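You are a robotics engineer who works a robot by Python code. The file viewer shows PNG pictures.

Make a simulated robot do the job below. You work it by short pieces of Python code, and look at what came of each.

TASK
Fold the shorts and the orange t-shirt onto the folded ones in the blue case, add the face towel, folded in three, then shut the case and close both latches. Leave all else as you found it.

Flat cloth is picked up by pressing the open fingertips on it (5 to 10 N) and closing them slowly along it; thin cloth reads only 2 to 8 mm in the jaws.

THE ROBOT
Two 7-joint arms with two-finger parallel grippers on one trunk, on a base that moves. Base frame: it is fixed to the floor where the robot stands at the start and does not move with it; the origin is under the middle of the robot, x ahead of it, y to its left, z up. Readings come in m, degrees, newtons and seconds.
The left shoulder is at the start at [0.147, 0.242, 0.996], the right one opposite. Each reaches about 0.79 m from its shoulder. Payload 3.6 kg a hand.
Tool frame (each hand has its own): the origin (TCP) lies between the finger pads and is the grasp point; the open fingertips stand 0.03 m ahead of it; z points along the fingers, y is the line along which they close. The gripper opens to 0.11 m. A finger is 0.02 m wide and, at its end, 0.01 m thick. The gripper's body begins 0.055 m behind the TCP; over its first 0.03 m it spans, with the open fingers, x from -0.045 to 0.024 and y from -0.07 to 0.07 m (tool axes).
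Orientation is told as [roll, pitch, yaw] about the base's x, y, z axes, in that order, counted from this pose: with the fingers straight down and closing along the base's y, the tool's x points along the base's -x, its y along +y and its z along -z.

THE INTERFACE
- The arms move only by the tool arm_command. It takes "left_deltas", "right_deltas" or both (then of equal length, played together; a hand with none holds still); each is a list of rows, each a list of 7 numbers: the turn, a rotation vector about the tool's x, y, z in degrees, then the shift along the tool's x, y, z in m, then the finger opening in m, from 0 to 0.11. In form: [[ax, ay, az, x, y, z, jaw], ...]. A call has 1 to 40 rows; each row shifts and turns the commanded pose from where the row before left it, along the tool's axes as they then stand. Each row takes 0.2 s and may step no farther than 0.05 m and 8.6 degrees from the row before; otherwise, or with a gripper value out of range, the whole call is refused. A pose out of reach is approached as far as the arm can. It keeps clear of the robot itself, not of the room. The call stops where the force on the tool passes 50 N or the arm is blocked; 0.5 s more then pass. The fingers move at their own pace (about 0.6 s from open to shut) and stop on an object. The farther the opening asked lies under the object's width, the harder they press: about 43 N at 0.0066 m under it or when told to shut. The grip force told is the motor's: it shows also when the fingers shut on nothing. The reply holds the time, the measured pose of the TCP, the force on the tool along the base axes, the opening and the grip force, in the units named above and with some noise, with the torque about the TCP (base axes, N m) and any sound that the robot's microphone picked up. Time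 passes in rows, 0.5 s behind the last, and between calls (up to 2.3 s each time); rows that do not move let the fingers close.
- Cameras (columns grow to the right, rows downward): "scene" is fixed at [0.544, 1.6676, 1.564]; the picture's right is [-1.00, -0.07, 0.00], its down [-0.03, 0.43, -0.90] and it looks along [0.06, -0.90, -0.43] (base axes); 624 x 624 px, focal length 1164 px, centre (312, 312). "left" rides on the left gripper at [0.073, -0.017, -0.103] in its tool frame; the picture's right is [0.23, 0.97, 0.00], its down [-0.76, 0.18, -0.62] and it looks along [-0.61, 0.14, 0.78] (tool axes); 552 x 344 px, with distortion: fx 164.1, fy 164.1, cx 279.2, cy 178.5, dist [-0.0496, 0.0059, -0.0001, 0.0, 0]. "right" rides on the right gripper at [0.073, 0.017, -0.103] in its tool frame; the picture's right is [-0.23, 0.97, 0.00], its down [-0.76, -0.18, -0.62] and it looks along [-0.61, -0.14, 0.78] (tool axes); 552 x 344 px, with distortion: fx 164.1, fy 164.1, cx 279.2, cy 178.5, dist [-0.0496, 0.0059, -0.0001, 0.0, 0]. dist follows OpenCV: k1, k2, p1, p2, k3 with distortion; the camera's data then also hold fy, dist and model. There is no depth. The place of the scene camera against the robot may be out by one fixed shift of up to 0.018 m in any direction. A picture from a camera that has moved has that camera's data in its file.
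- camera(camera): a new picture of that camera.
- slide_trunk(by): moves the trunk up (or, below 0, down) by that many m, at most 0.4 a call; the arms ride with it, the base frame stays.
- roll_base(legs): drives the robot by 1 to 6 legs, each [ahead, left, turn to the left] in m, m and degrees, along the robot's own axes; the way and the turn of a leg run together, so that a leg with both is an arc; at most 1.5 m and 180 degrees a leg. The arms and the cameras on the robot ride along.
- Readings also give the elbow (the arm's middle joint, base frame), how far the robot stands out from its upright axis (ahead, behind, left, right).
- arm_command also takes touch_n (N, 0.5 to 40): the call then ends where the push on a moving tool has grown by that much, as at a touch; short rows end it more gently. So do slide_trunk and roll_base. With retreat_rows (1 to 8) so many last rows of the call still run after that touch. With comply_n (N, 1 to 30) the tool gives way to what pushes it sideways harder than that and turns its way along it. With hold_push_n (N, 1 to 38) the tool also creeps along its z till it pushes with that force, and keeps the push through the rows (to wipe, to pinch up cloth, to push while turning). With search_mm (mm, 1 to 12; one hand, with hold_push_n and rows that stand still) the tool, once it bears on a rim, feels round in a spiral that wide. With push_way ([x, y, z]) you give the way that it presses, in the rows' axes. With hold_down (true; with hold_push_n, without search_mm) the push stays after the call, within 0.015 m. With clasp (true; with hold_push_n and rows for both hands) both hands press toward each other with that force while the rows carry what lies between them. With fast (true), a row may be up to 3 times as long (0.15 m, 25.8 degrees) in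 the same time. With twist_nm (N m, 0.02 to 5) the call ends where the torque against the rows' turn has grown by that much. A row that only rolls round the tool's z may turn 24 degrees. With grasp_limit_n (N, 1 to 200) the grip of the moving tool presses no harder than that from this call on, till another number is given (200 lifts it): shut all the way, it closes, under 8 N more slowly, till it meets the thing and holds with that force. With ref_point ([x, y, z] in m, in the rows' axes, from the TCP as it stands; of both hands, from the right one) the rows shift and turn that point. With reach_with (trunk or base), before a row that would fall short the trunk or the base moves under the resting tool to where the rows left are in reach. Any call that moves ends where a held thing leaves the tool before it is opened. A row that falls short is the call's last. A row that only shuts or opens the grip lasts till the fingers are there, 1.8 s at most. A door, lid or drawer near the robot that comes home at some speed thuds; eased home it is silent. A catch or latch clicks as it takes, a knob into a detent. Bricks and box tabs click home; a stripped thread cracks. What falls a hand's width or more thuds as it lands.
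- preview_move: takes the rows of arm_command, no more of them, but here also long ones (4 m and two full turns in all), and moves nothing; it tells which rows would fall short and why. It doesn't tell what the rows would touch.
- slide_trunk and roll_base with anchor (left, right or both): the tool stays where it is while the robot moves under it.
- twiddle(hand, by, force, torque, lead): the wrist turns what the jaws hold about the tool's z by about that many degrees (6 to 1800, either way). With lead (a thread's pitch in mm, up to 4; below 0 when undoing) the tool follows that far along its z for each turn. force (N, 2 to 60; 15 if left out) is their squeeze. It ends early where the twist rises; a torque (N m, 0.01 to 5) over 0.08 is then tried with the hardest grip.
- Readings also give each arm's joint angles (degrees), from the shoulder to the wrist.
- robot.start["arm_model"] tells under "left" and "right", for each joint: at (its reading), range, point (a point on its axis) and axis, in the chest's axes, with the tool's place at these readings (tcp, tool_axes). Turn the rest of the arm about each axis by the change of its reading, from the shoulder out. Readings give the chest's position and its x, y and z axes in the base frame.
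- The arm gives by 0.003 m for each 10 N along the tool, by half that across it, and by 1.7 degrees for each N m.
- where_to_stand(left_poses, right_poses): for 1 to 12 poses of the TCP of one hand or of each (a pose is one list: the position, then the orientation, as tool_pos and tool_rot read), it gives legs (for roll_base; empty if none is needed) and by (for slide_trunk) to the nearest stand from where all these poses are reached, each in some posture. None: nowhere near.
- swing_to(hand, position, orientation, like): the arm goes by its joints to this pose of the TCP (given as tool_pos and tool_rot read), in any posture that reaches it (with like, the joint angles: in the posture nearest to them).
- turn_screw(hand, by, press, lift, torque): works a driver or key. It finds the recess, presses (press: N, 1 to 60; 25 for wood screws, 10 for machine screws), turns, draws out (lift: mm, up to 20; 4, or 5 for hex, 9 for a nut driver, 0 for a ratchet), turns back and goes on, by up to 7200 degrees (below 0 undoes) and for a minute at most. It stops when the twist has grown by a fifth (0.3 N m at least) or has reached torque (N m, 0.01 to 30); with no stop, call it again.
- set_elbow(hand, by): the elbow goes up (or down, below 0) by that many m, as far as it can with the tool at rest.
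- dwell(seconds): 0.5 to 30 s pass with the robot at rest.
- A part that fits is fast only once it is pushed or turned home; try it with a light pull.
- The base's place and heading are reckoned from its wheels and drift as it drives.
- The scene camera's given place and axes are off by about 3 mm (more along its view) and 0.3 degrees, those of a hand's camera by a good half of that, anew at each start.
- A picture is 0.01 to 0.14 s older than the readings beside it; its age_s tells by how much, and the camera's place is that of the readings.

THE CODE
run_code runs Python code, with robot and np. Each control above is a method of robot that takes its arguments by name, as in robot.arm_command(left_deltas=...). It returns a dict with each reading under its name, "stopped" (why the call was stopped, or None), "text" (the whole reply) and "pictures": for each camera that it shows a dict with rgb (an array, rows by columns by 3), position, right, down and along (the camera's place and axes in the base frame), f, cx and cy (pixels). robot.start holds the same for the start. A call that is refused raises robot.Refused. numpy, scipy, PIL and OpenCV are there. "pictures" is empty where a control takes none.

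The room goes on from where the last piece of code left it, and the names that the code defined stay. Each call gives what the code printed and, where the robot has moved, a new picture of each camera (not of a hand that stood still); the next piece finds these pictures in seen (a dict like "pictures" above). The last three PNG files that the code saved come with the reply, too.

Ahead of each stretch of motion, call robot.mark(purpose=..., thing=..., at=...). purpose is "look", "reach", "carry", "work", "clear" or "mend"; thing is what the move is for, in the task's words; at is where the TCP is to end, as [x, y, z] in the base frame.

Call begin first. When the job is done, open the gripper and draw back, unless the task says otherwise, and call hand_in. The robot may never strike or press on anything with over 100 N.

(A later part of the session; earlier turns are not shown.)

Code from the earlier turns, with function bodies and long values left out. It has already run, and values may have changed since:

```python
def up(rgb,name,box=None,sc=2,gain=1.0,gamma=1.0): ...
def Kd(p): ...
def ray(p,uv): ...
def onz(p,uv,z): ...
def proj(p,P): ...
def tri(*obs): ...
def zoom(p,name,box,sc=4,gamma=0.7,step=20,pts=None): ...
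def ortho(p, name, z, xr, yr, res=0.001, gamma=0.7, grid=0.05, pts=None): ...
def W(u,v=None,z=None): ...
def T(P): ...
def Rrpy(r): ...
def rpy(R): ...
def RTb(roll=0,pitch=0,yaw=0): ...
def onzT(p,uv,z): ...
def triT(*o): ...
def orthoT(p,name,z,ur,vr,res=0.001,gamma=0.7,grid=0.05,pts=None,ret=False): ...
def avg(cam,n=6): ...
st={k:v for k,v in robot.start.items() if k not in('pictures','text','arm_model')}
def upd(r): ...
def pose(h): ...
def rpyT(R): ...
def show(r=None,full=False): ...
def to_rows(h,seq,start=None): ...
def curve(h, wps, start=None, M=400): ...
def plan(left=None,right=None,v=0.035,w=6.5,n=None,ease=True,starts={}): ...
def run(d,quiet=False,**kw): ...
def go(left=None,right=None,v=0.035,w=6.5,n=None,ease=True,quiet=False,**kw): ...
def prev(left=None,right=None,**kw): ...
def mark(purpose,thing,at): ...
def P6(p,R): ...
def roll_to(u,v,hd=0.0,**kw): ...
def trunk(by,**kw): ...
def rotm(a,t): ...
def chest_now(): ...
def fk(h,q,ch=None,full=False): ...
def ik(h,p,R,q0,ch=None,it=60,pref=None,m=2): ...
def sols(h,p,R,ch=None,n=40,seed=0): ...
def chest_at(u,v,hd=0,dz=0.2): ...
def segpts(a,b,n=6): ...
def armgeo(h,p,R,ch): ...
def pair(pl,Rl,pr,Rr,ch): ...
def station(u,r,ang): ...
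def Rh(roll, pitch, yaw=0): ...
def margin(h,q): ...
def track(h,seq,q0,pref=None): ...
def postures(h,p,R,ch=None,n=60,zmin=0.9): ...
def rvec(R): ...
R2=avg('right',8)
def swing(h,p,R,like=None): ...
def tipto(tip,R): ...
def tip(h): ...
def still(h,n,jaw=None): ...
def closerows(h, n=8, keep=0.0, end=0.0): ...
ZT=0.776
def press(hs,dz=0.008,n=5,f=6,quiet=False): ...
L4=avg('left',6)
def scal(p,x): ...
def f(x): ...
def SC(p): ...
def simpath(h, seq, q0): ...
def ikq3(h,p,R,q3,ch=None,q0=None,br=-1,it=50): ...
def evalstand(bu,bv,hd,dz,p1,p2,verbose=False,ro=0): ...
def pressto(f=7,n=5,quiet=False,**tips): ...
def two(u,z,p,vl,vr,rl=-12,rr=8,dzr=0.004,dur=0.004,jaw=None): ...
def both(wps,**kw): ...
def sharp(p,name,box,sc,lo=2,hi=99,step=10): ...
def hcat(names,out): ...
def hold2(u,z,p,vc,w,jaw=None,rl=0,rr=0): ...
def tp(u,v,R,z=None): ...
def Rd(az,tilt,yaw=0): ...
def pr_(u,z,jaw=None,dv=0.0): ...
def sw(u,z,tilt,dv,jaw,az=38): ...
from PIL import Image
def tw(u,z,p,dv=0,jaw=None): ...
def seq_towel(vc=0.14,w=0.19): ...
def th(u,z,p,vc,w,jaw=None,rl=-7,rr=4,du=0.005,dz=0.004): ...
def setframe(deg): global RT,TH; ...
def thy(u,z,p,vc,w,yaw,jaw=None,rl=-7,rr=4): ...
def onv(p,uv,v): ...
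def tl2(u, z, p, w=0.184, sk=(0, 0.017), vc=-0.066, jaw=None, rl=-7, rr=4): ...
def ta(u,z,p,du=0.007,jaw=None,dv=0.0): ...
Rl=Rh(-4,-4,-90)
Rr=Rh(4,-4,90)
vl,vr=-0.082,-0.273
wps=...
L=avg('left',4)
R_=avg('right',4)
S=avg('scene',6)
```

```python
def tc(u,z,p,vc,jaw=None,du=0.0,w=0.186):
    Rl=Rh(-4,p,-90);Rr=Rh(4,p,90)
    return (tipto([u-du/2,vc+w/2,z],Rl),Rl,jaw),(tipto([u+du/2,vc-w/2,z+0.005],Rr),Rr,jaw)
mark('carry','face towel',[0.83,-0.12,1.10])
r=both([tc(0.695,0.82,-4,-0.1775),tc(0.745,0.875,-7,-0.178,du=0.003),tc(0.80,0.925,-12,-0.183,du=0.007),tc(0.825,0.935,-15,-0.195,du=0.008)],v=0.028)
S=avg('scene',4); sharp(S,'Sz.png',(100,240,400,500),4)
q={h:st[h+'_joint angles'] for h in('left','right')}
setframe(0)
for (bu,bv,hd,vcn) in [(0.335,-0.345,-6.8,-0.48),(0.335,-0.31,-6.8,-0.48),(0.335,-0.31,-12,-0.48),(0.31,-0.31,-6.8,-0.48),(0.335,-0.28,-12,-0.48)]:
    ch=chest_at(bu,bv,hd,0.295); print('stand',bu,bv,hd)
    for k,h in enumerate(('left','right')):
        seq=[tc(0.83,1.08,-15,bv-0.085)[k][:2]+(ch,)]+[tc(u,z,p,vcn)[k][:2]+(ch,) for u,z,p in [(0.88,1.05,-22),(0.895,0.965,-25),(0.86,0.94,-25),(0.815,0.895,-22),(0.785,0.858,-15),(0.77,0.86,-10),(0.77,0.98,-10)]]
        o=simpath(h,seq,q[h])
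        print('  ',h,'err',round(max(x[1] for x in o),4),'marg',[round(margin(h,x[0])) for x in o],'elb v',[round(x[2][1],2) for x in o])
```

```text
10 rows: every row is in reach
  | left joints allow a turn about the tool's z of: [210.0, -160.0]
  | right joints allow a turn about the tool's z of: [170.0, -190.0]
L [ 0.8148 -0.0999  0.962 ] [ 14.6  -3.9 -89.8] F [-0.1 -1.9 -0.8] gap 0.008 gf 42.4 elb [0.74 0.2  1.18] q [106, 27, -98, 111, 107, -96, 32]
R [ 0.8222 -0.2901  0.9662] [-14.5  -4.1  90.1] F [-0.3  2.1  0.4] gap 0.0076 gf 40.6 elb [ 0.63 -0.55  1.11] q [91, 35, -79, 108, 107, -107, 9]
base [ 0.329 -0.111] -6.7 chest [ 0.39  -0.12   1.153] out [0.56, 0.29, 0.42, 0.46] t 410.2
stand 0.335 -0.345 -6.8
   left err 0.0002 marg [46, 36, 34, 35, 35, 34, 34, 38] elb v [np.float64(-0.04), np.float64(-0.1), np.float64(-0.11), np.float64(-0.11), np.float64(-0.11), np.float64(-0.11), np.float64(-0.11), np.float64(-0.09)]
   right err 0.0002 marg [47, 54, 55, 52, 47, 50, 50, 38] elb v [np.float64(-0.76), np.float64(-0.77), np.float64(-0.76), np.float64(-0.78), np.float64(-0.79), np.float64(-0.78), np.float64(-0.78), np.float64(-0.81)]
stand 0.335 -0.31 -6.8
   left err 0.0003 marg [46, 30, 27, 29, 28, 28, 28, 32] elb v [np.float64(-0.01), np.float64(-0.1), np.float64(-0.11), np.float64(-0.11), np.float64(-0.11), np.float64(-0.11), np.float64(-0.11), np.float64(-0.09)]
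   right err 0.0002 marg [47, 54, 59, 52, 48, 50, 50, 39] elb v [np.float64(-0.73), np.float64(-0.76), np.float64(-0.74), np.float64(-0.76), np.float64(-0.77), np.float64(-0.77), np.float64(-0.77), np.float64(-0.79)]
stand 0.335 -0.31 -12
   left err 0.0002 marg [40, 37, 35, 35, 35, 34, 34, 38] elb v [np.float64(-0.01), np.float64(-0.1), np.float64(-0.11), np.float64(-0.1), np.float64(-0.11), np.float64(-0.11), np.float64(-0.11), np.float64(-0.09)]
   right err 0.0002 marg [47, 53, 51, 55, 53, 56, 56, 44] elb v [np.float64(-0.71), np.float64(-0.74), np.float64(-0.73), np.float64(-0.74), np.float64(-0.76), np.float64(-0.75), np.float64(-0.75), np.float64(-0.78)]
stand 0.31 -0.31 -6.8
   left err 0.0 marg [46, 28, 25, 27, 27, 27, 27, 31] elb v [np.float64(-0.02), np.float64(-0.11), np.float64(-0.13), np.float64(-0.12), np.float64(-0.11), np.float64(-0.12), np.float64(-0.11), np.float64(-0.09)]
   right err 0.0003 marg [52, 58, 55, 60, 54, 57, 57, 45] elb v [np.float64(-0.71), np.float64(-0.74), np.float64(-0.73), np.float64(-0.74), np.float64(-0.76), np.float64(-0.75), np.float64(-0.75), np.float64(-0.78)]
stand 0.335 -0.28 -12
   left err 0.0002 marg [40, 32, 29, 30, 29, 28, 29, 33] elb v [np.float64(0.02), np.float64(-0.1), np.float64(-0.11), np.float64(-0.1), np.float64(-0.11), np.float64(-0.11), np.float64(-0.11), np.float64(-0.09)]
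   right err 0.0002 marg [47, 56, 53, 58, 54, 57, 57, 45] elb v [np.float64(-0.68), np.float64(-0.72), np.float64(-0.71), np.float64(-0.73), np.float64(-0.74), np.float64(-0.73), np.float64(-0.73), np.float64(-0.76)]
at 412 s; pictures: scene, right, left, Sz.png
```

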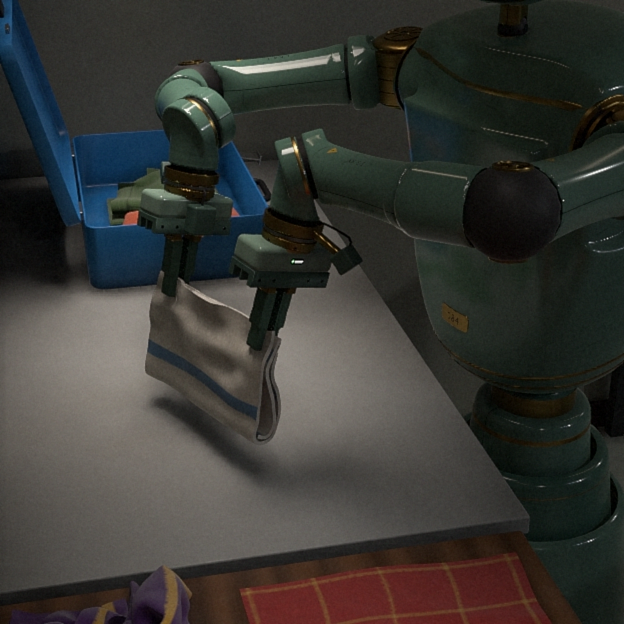

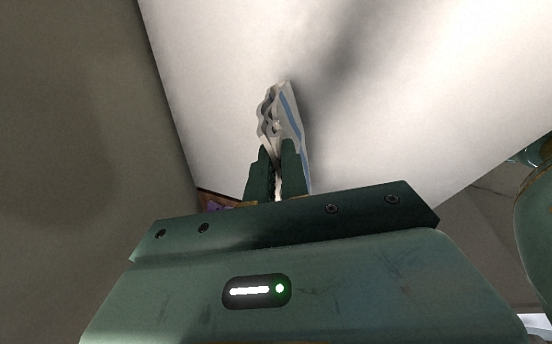

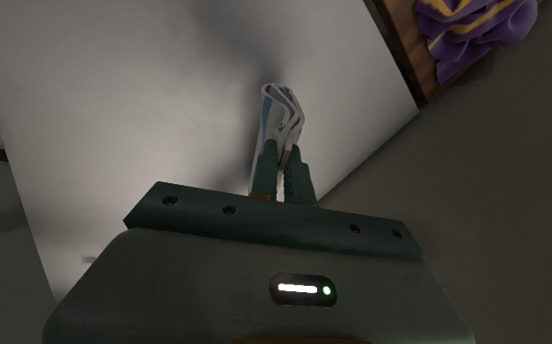

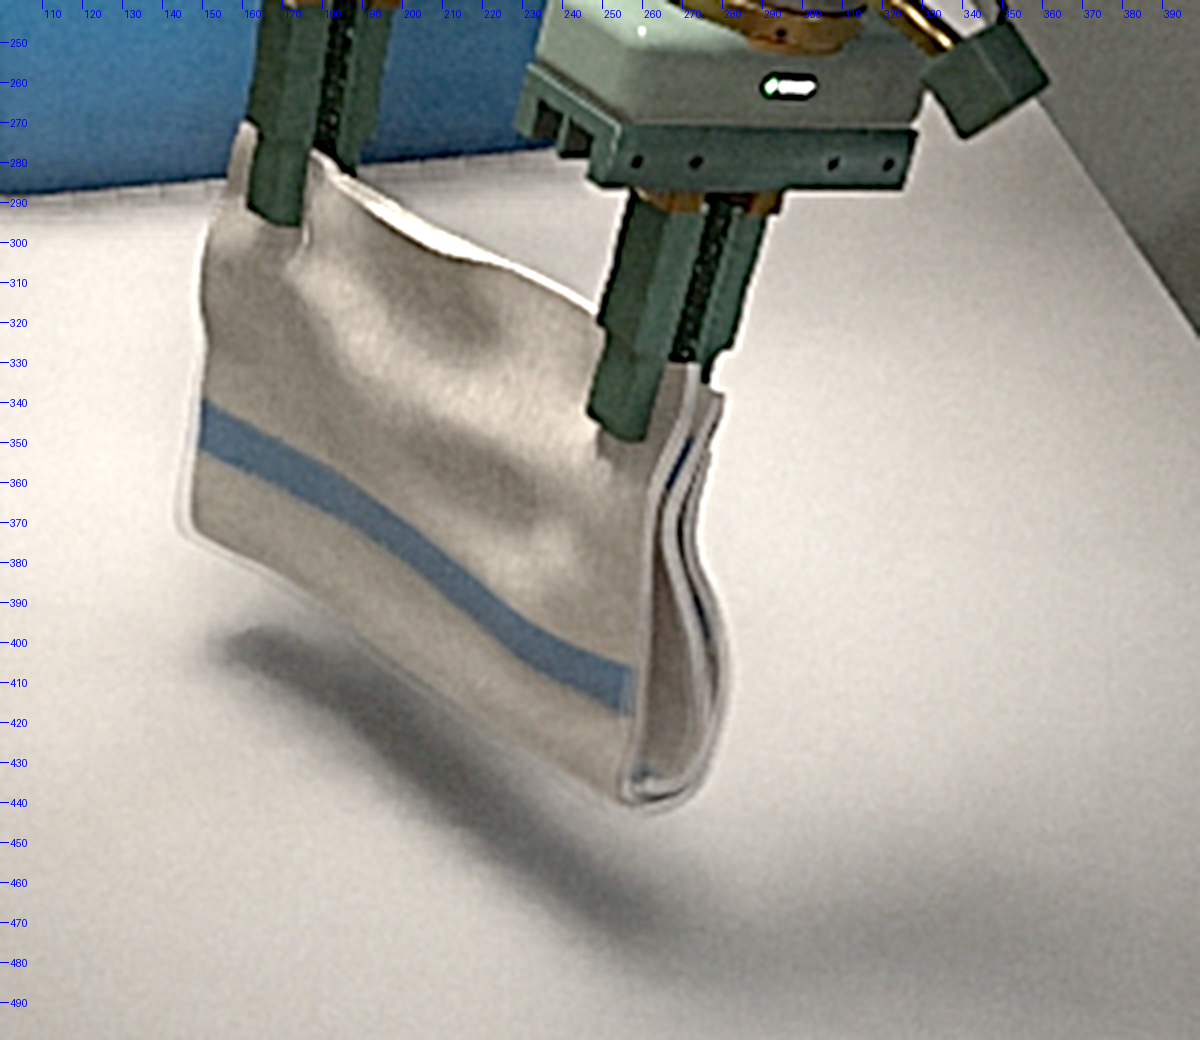

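```python
mark('carry','face towel',[0.82,-0.31,1.107])
r=trunk(0.145)
r=roll_to(0.335,-0.30,-9)
print(tip('left'),tip('right'))
L=avg('left',6); R_=avg('right',6); S=avg('scene',4)
orthoT(L,'a.png',0.825,(0.62,1.04),(-0.75,-0.24),0.0006,0.6); orthoT(R_,'b.png',0.825,(0.62,1.04),(-0.75,-0.24),0.0006,1.0); hcat(['a.png','b.png'],'O.png')
```

```text
L [0.7859 0.2385 1.1055] [ 15.   -3.9 -66. ] F [ 0.3 -1.4 -0.3] gap 0.008 gf 42.4 elb [0.56 0.46 1.33] q [100, 25, -99, 102, 107, -92, 24]
R [0.8696 0.0677 1.1101] [-14.7  -3.9 114.1] F [-0.7  1.8  0.2] gap 0.0076 gf 40.5 elb [ 0.76 -0.24  1.28] q [89, 32, -84, 98, 106, -100, 0]
base [0.346 0.031] 17.1 chest [0.367 0.037 1.299] out [0.56, 0.29, 0.41, 0.45] t 414.3
travel [-0.412, 0.351]
L [ 0.8177 -0.2964  1.1063] [ 15.4  -4.  -91.5] F [ 0.2 -2.1 -0.6] gap 0.0078 gf 42.1 elb [0.72 0.   1.33] q [100, 25, -100, 102, 106, -92, 25]
R [ 0.8188 -0.4871  1.1116] [-14.9  -3.8  88.3] F [0.2 2.  0.6] gap 0.0076 gf 39.8 elb [ 0.59 -0.72  1.28] q [89, 32, -84, 98, 106, -100, 0]
base [ 0.328 -0.292] -8.8 chest [ 0.352 -0.295  1.299] out [0.56, 0.32, 0.41, 0.45] t 417.5
[ 0.82558633 -0.29864933  1.07744759] [ 0.82655357 -0.48540352  1.08267246]
at 419 s; pictures: scene, right, left, O.png
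```

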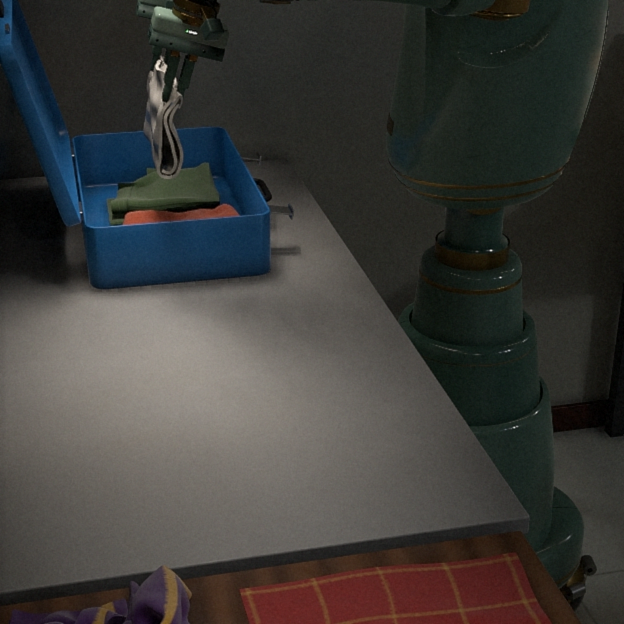

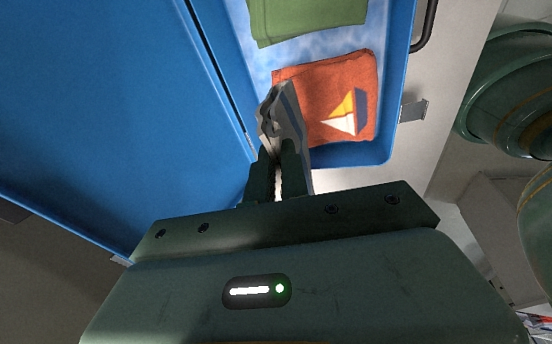

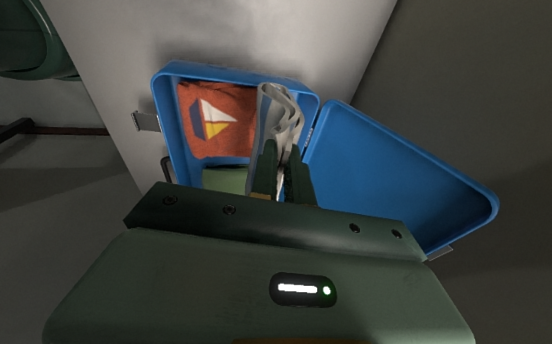

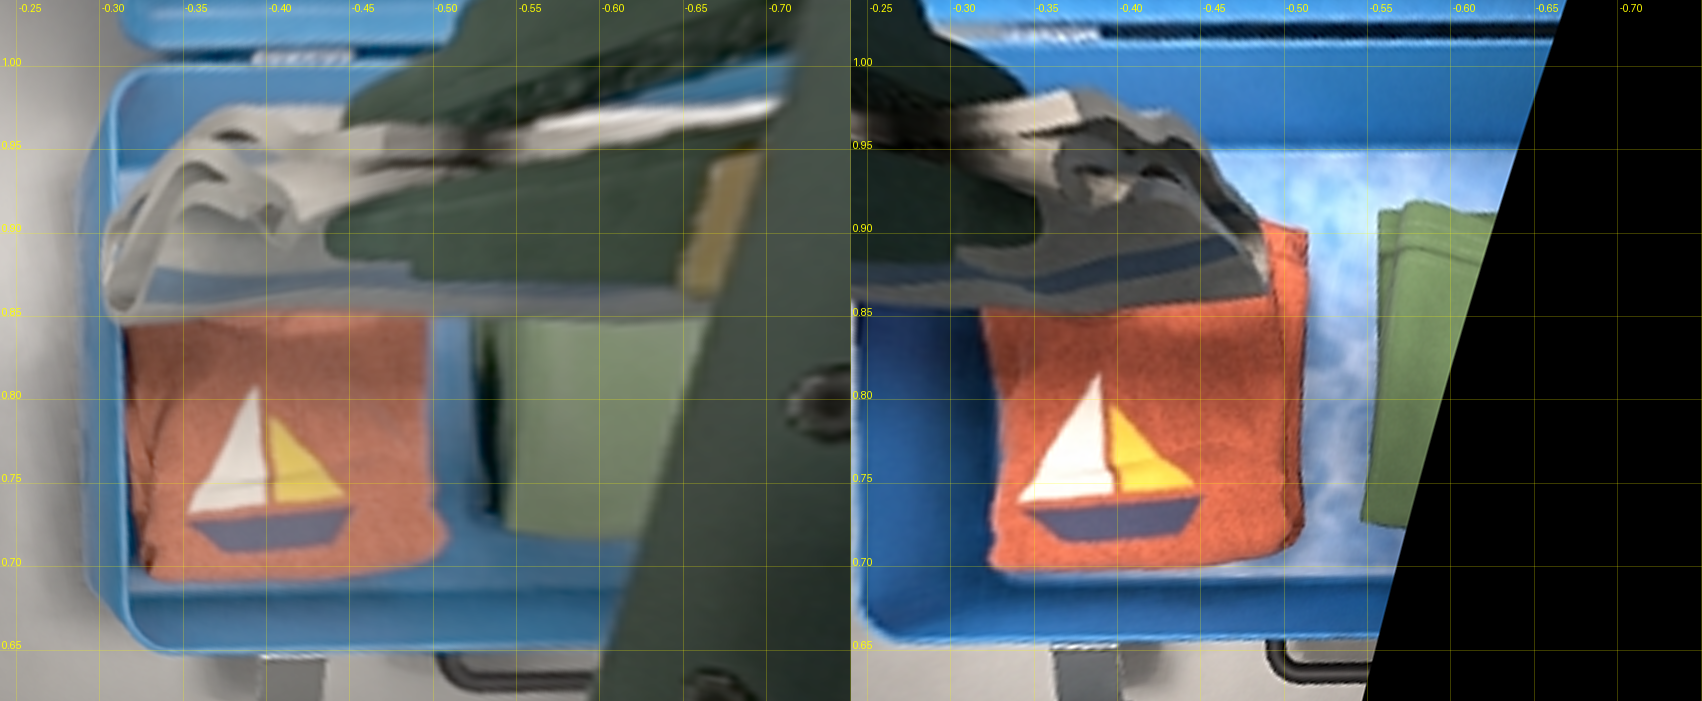

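```python
Llid,Rlid=L,R_
vcn=-0.475
mark('carry','face towel',[0.755,-0.38,0.877])
def tk(u,z,p,jaw=None,vc=None): return tc(u,z,p,vcn if vc is None else vc,jaw,du=0.008,w=0.185)
r=both([tk(0.85,1.05,-20,vc=-0.45),tk(0.874,0.99,-25),tk(0.874,0.948,-27),tk(0.85,0.93,-27),tk(0.815,0.902,-25),tk(0.782,0.868,-20),tk(0.765,0.850,-15)],v=0.024)
print(tip('left'),tip('right'))
L=avg('left',4); R_=avg('right',4); S=avg('scene',6)
sharp(S,'Sz.png',(40,60,300,300),4.5)
sharp(L,'a.png',(170,10,470,210),3); sharp(R_,'b.png',(90,10,390,210),3,hi=99.9); hcat(['a.png','b.png'],'LRz.png')
```

```text
16 rows: every row is in reach
  | left joints allow a turn about the tool's z of: [210.0, -170.0]
  | right joints allow a turn about the tool's z of: [200.0, -160.0]
L [ 0.7527 -0.381   0.8789] [ 15.3  -3.8 -90.2] F [ 0.2 -0.5 -0.4] gap 0.0078 gf 42.1 elb [ 0.7  -0.11  1.18] q [74, 5, -110, 83, 76, -77, 34]
R [ 0.761  -0.5691  0.8843] [-15.1  -3.9  89.9] F [0.6 0.8 0.6] gap 0.0074 gf 38.9 elb [ 0.5  -0.76  1.16] q [59, 44, -85, 96, 73, -72, -20]
base [ 0.328 -0.292] -8.8 chest [ 0.352 -0.295  1.299] out [0.52, 0.32, 0.31, 0.5] t 422.4
[ 0.76065401 -0.38297912  0.8500269 ] [ 0.76879626 -0.56715403  0.85540289]
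at 423 s; pictures: scene, right, left, Sz.png, LRz.png
```

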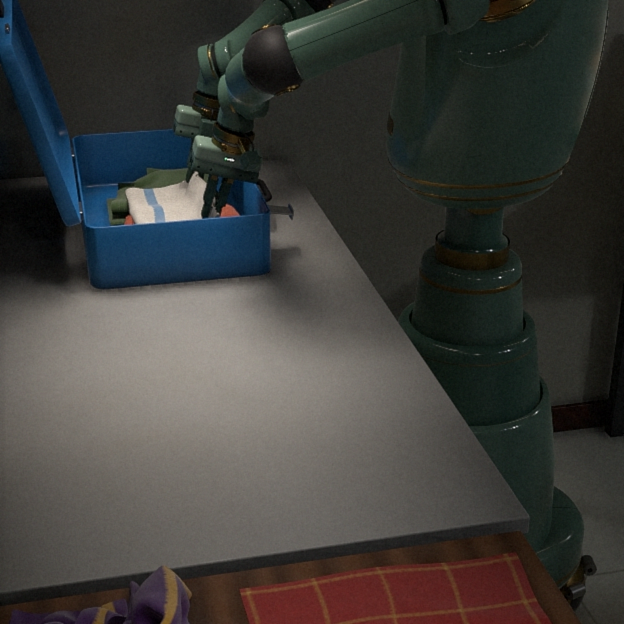

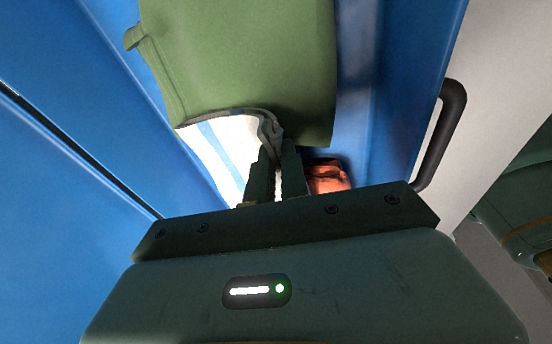

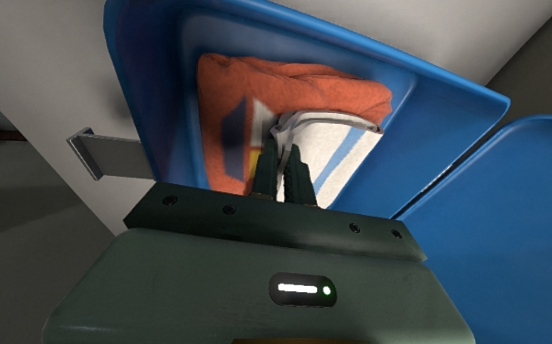

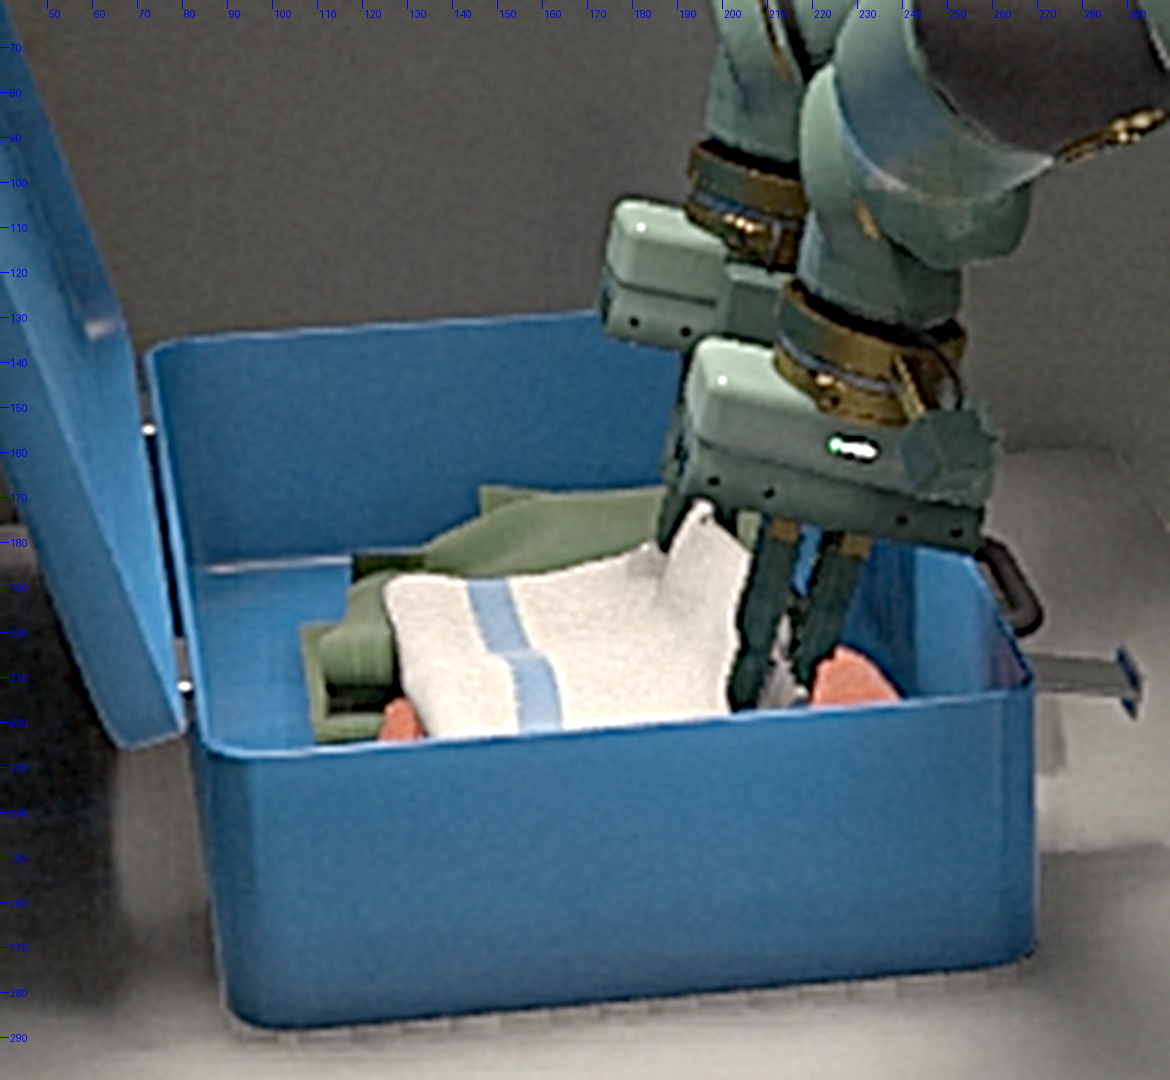

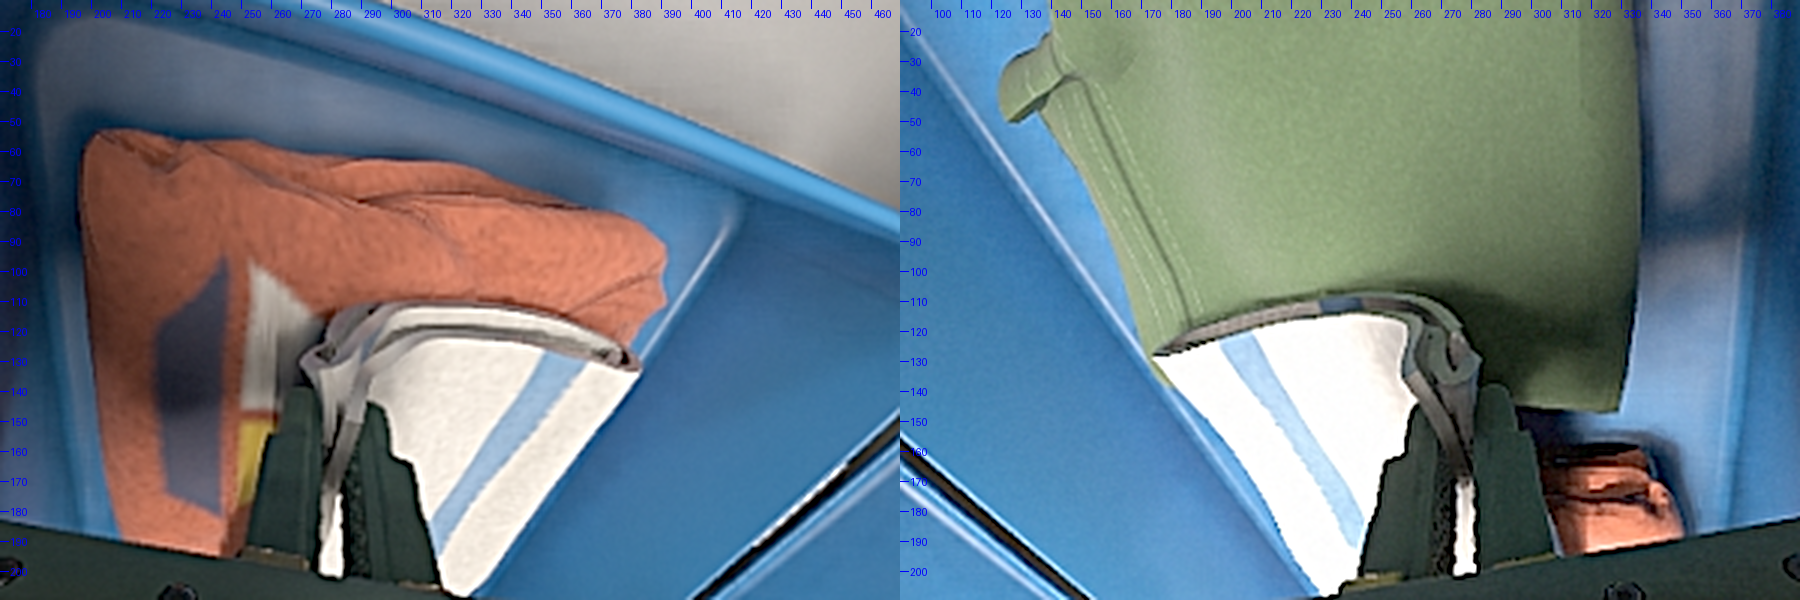

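```python
mark('clear','face towel',[0.77,-0.38,1.05])
r=both([tk(0.755,0.848,-13,0.028),tk(0.743,0.854,-8,0.032),tk(0.741,0.885,-5,0.034),tk(0.755,0.95,-5,0.05),tk(0.785,1.02,-8,0.07)],v=0.024)
L=avg('left',6); R_=avg('right',6); S=avg('scene',8)
sharp(S,'Sz.png',(0,0,300,300),4)
orthoT(L,'a.png',0.84,(0.62,1.04),(-0.80,-0.26),0.0006,0.6); orthoT(R_,'b.png',0.84,(0.62,1.04),(-0.80,-0.26),0.0006,1.0); hcat(['a.png','b.png'],'O.png')
```

```text
11 rows: every row is in reach
  | left joints allow a turn about the tool's z of: [210.0, -180.0]
  | right joints allow a turn about the tool's z of: [190.0, -160.0]
L [ 0.7783 -0.3792  1.0493] [  7.6  -4.3 -90. ] F [ 0.1 -0.   0. ] gap 0.0711 gf 0.0 elb [ 0.72 -0.08  1.29] q [93, 10, -100, 91, 108, -91, 28]
R [ 0.7858 -0.5693  1.0545] [-7.7 -4.  90. ] F [ 0.1 -0.   0.4] gap 0.0711 gf 0.0 elb [ 0.54 -0.77  1.25] q [81, 44, -82, 100, 108, -98, -14]
base [ 0.328 -0.292] -8.8 chest [ 0.353 -0.294  1.299] out [0.55, 0.32, 0.33, 0.51] t 425.8
at 426 s; pictures: scene, right, left, Sz.png, O.png
```

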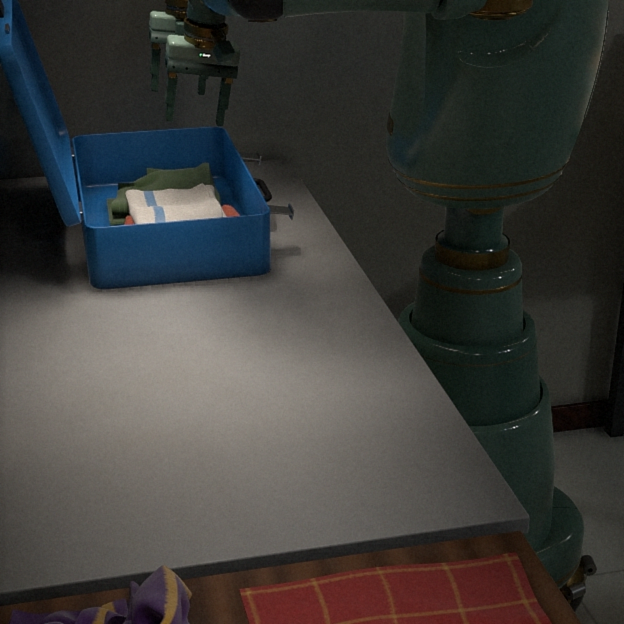

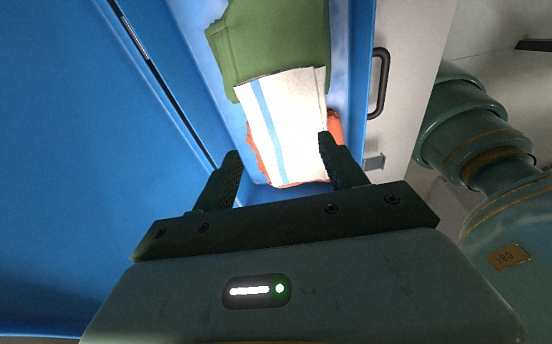

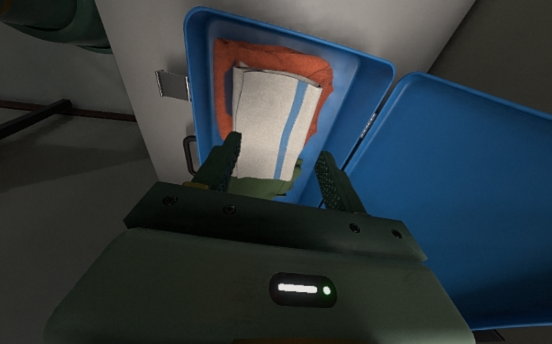

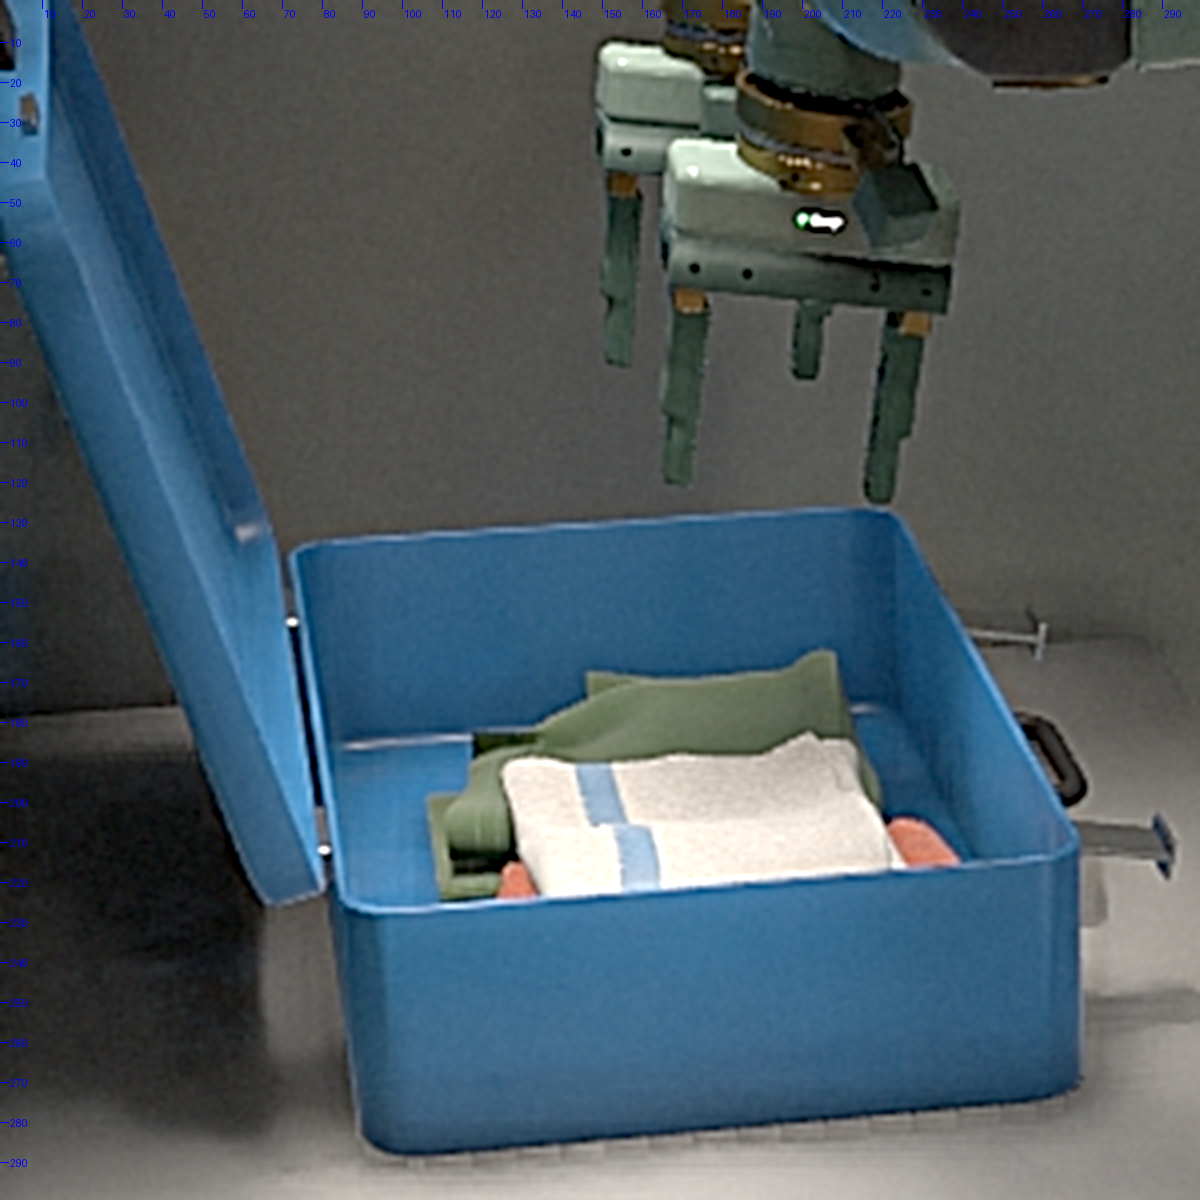

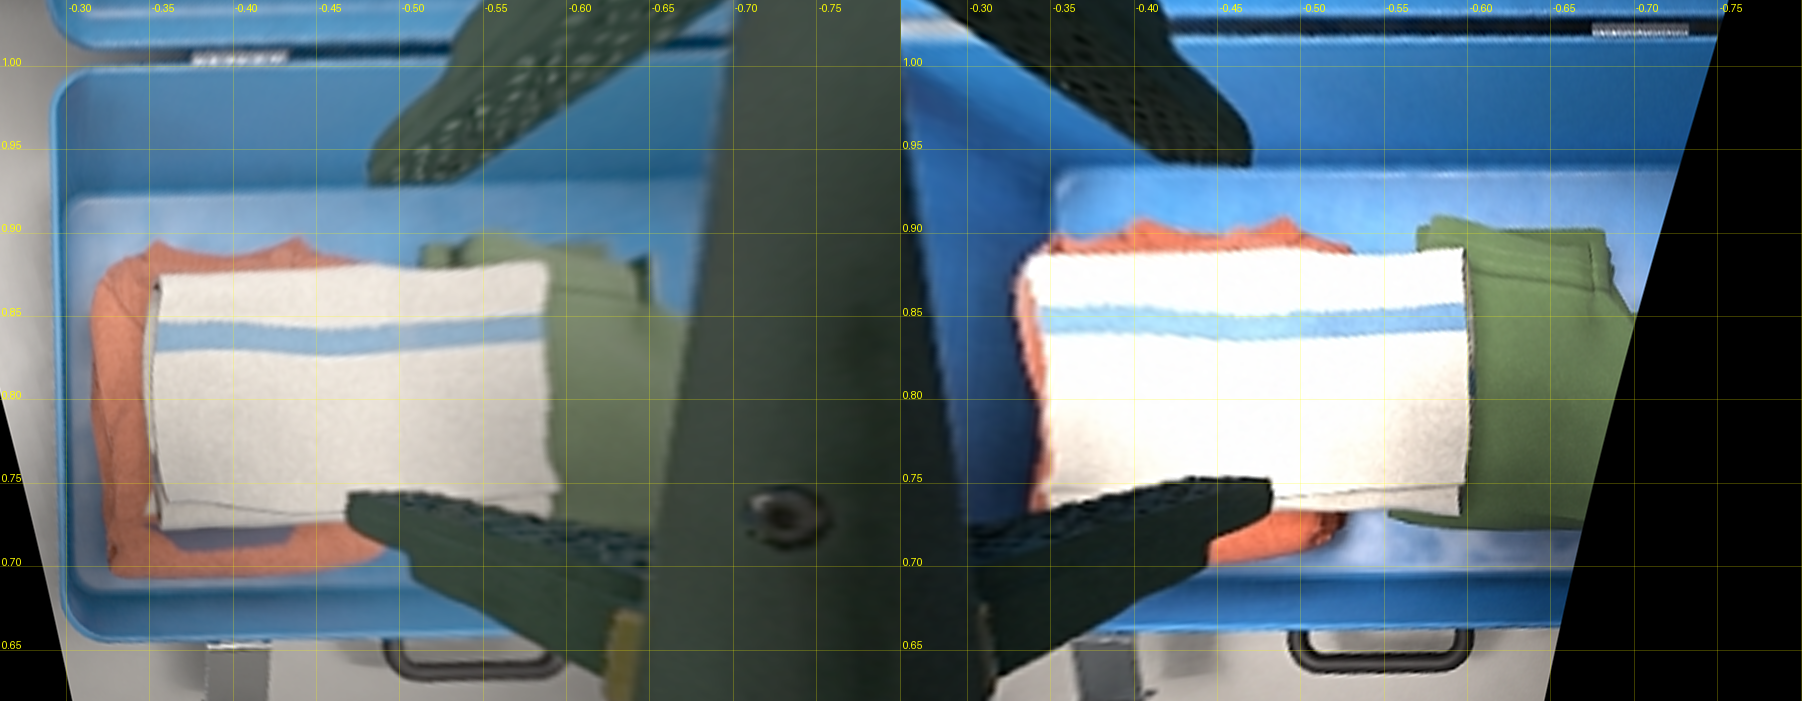

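```python
Lc3,Rc3,Sc3=L,R_,S
sharp(Llid,'a.png',(290,80,520,280),4); sharp(Rlid,'b.png',(0,120,260,300),3.6,hi=99.9); hcat(['a.png','b.png'],'LID.png')
sharp(S,'Sz.png',(0,0,90,240),5.5,hi=99.9)
Image.fromarray((np.clip(np.concatenate([R2['rgb'],L4['rgb']],0)/255,0,1)**0.7*255).astype(np.uint8)).resize((1104,1376),Image.LANCZOS).save('old.png')
```

```text
at 426 s; pictures: LID.png, Sz.png, old.png
```

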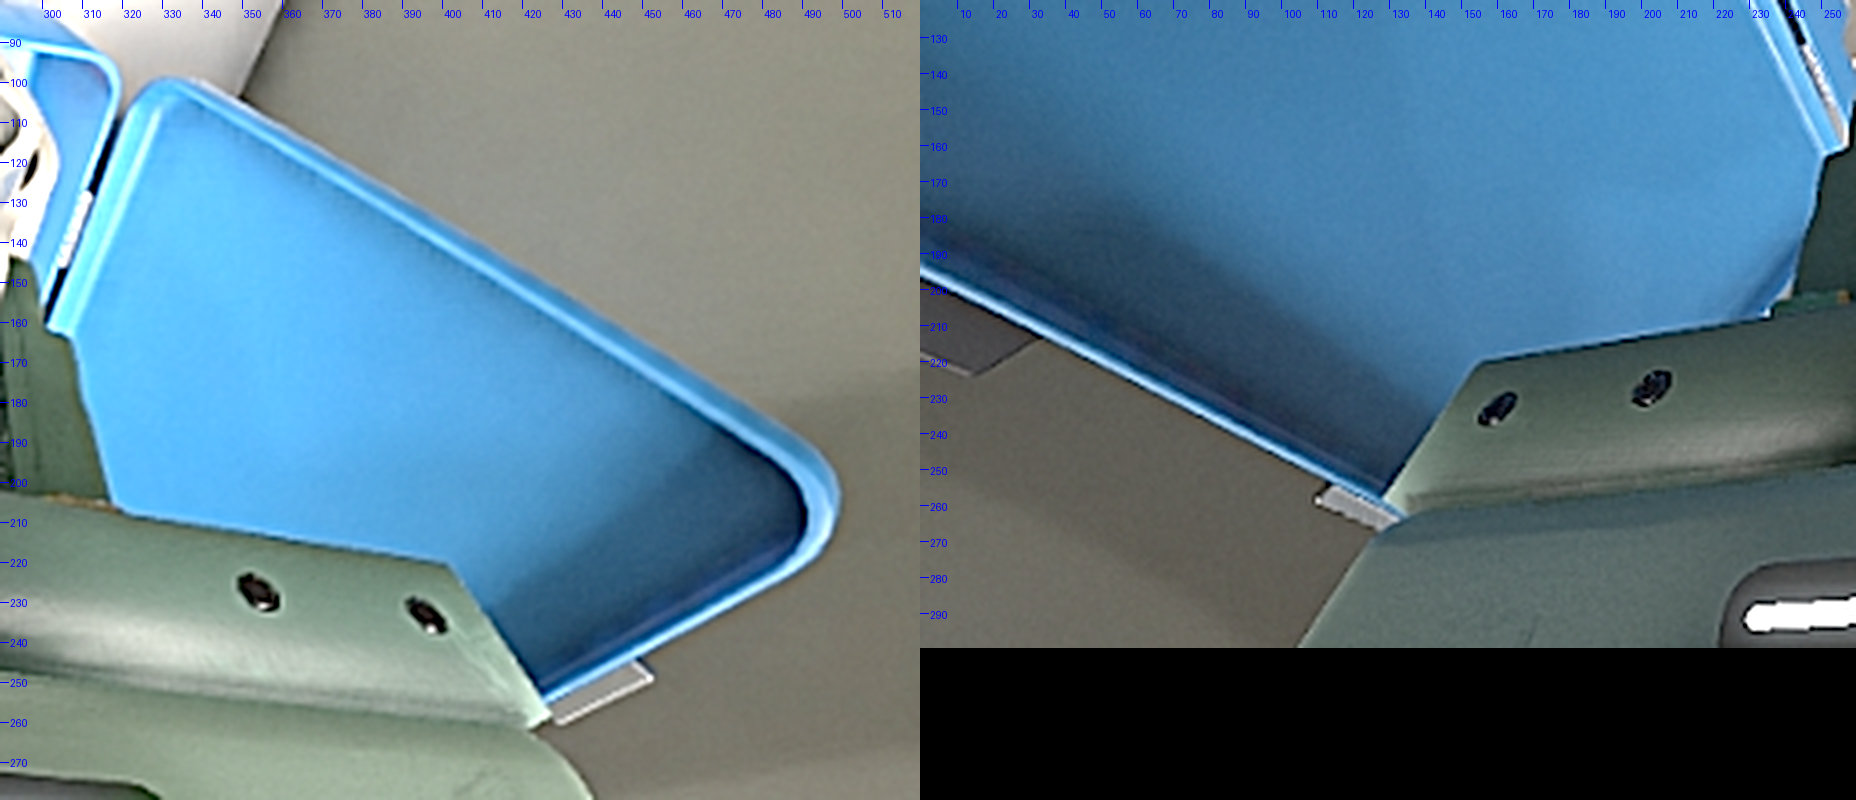

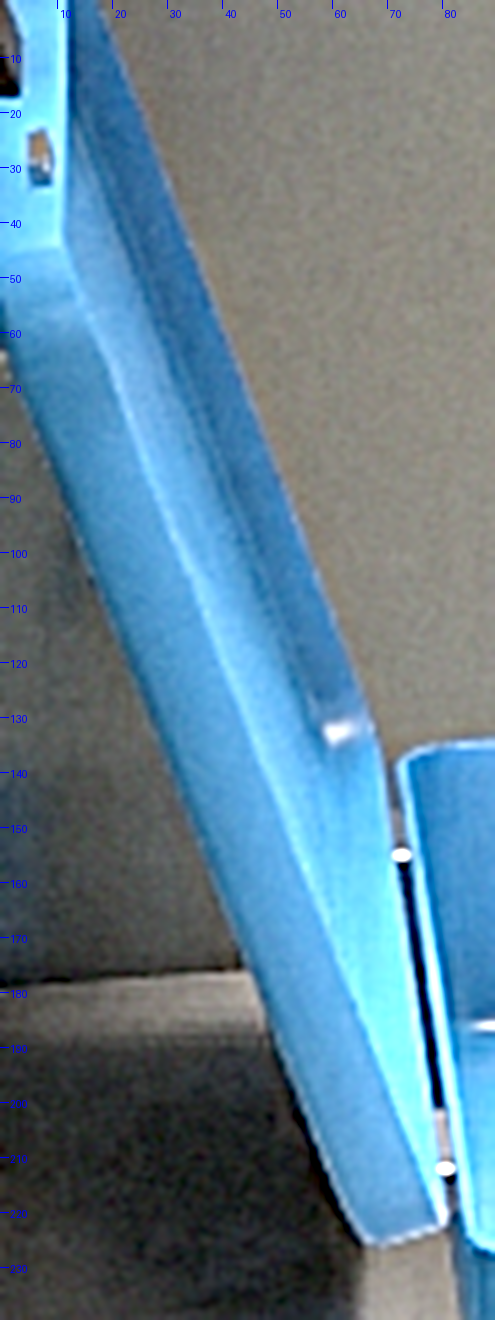

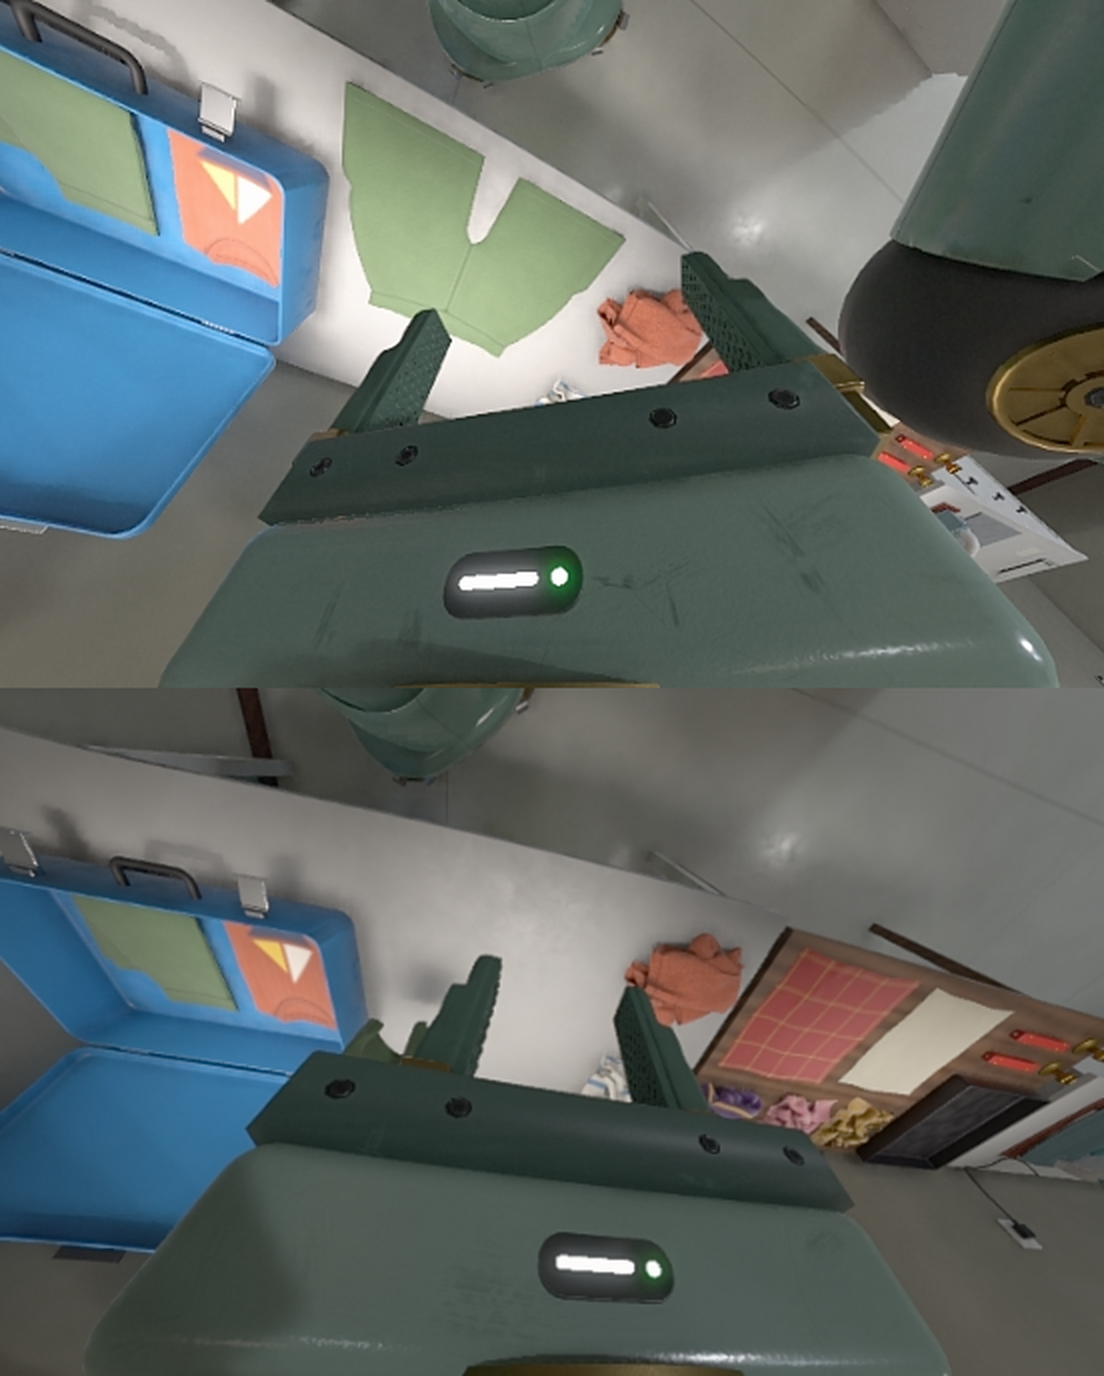

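```python
sharp(Lc3,'a.png',(330,60,552,344),3.4); sharp(Rc3,'b.png',(0,0,260,344),3.0,hi=99.9); hcat(['a.png','b.png'],'LID.png')
print('catch outer right',triT((Llid,(428.5,260)),(Rlid,(110,258.5))))
print('hinge1 left end',triT((Llid,(311,127)),(Rlid,(255,159))),'right end',triT((Llid,(305,146)),(Rlid,(245,132))))
print(T(Llid['position']),T(Rlid['position']),T(Lc3['position']),T(Rc3['position']))
```

```text
catch outer right (array([ 1.0681, -0.4112,  1.1841]), [0.0051, 0.0051])
hinge1 left end (array([ 0.9631, -0.3545,  0.9053]), [0.0085, 0.0085]) right end (array([ 0.9771, -0.4164,  0.8818]), [0.0052, 0.0052])
[ 0.77530287 -0.21590096  1.196     ] [ 0.77416138 -0.56433855  1.2014    ] [ 0.7475846  -0.29904091  1.1438    ] [ 0.75490214 -0.64925581  1.1486    ]
at 426 s; pictures: LID.png
```

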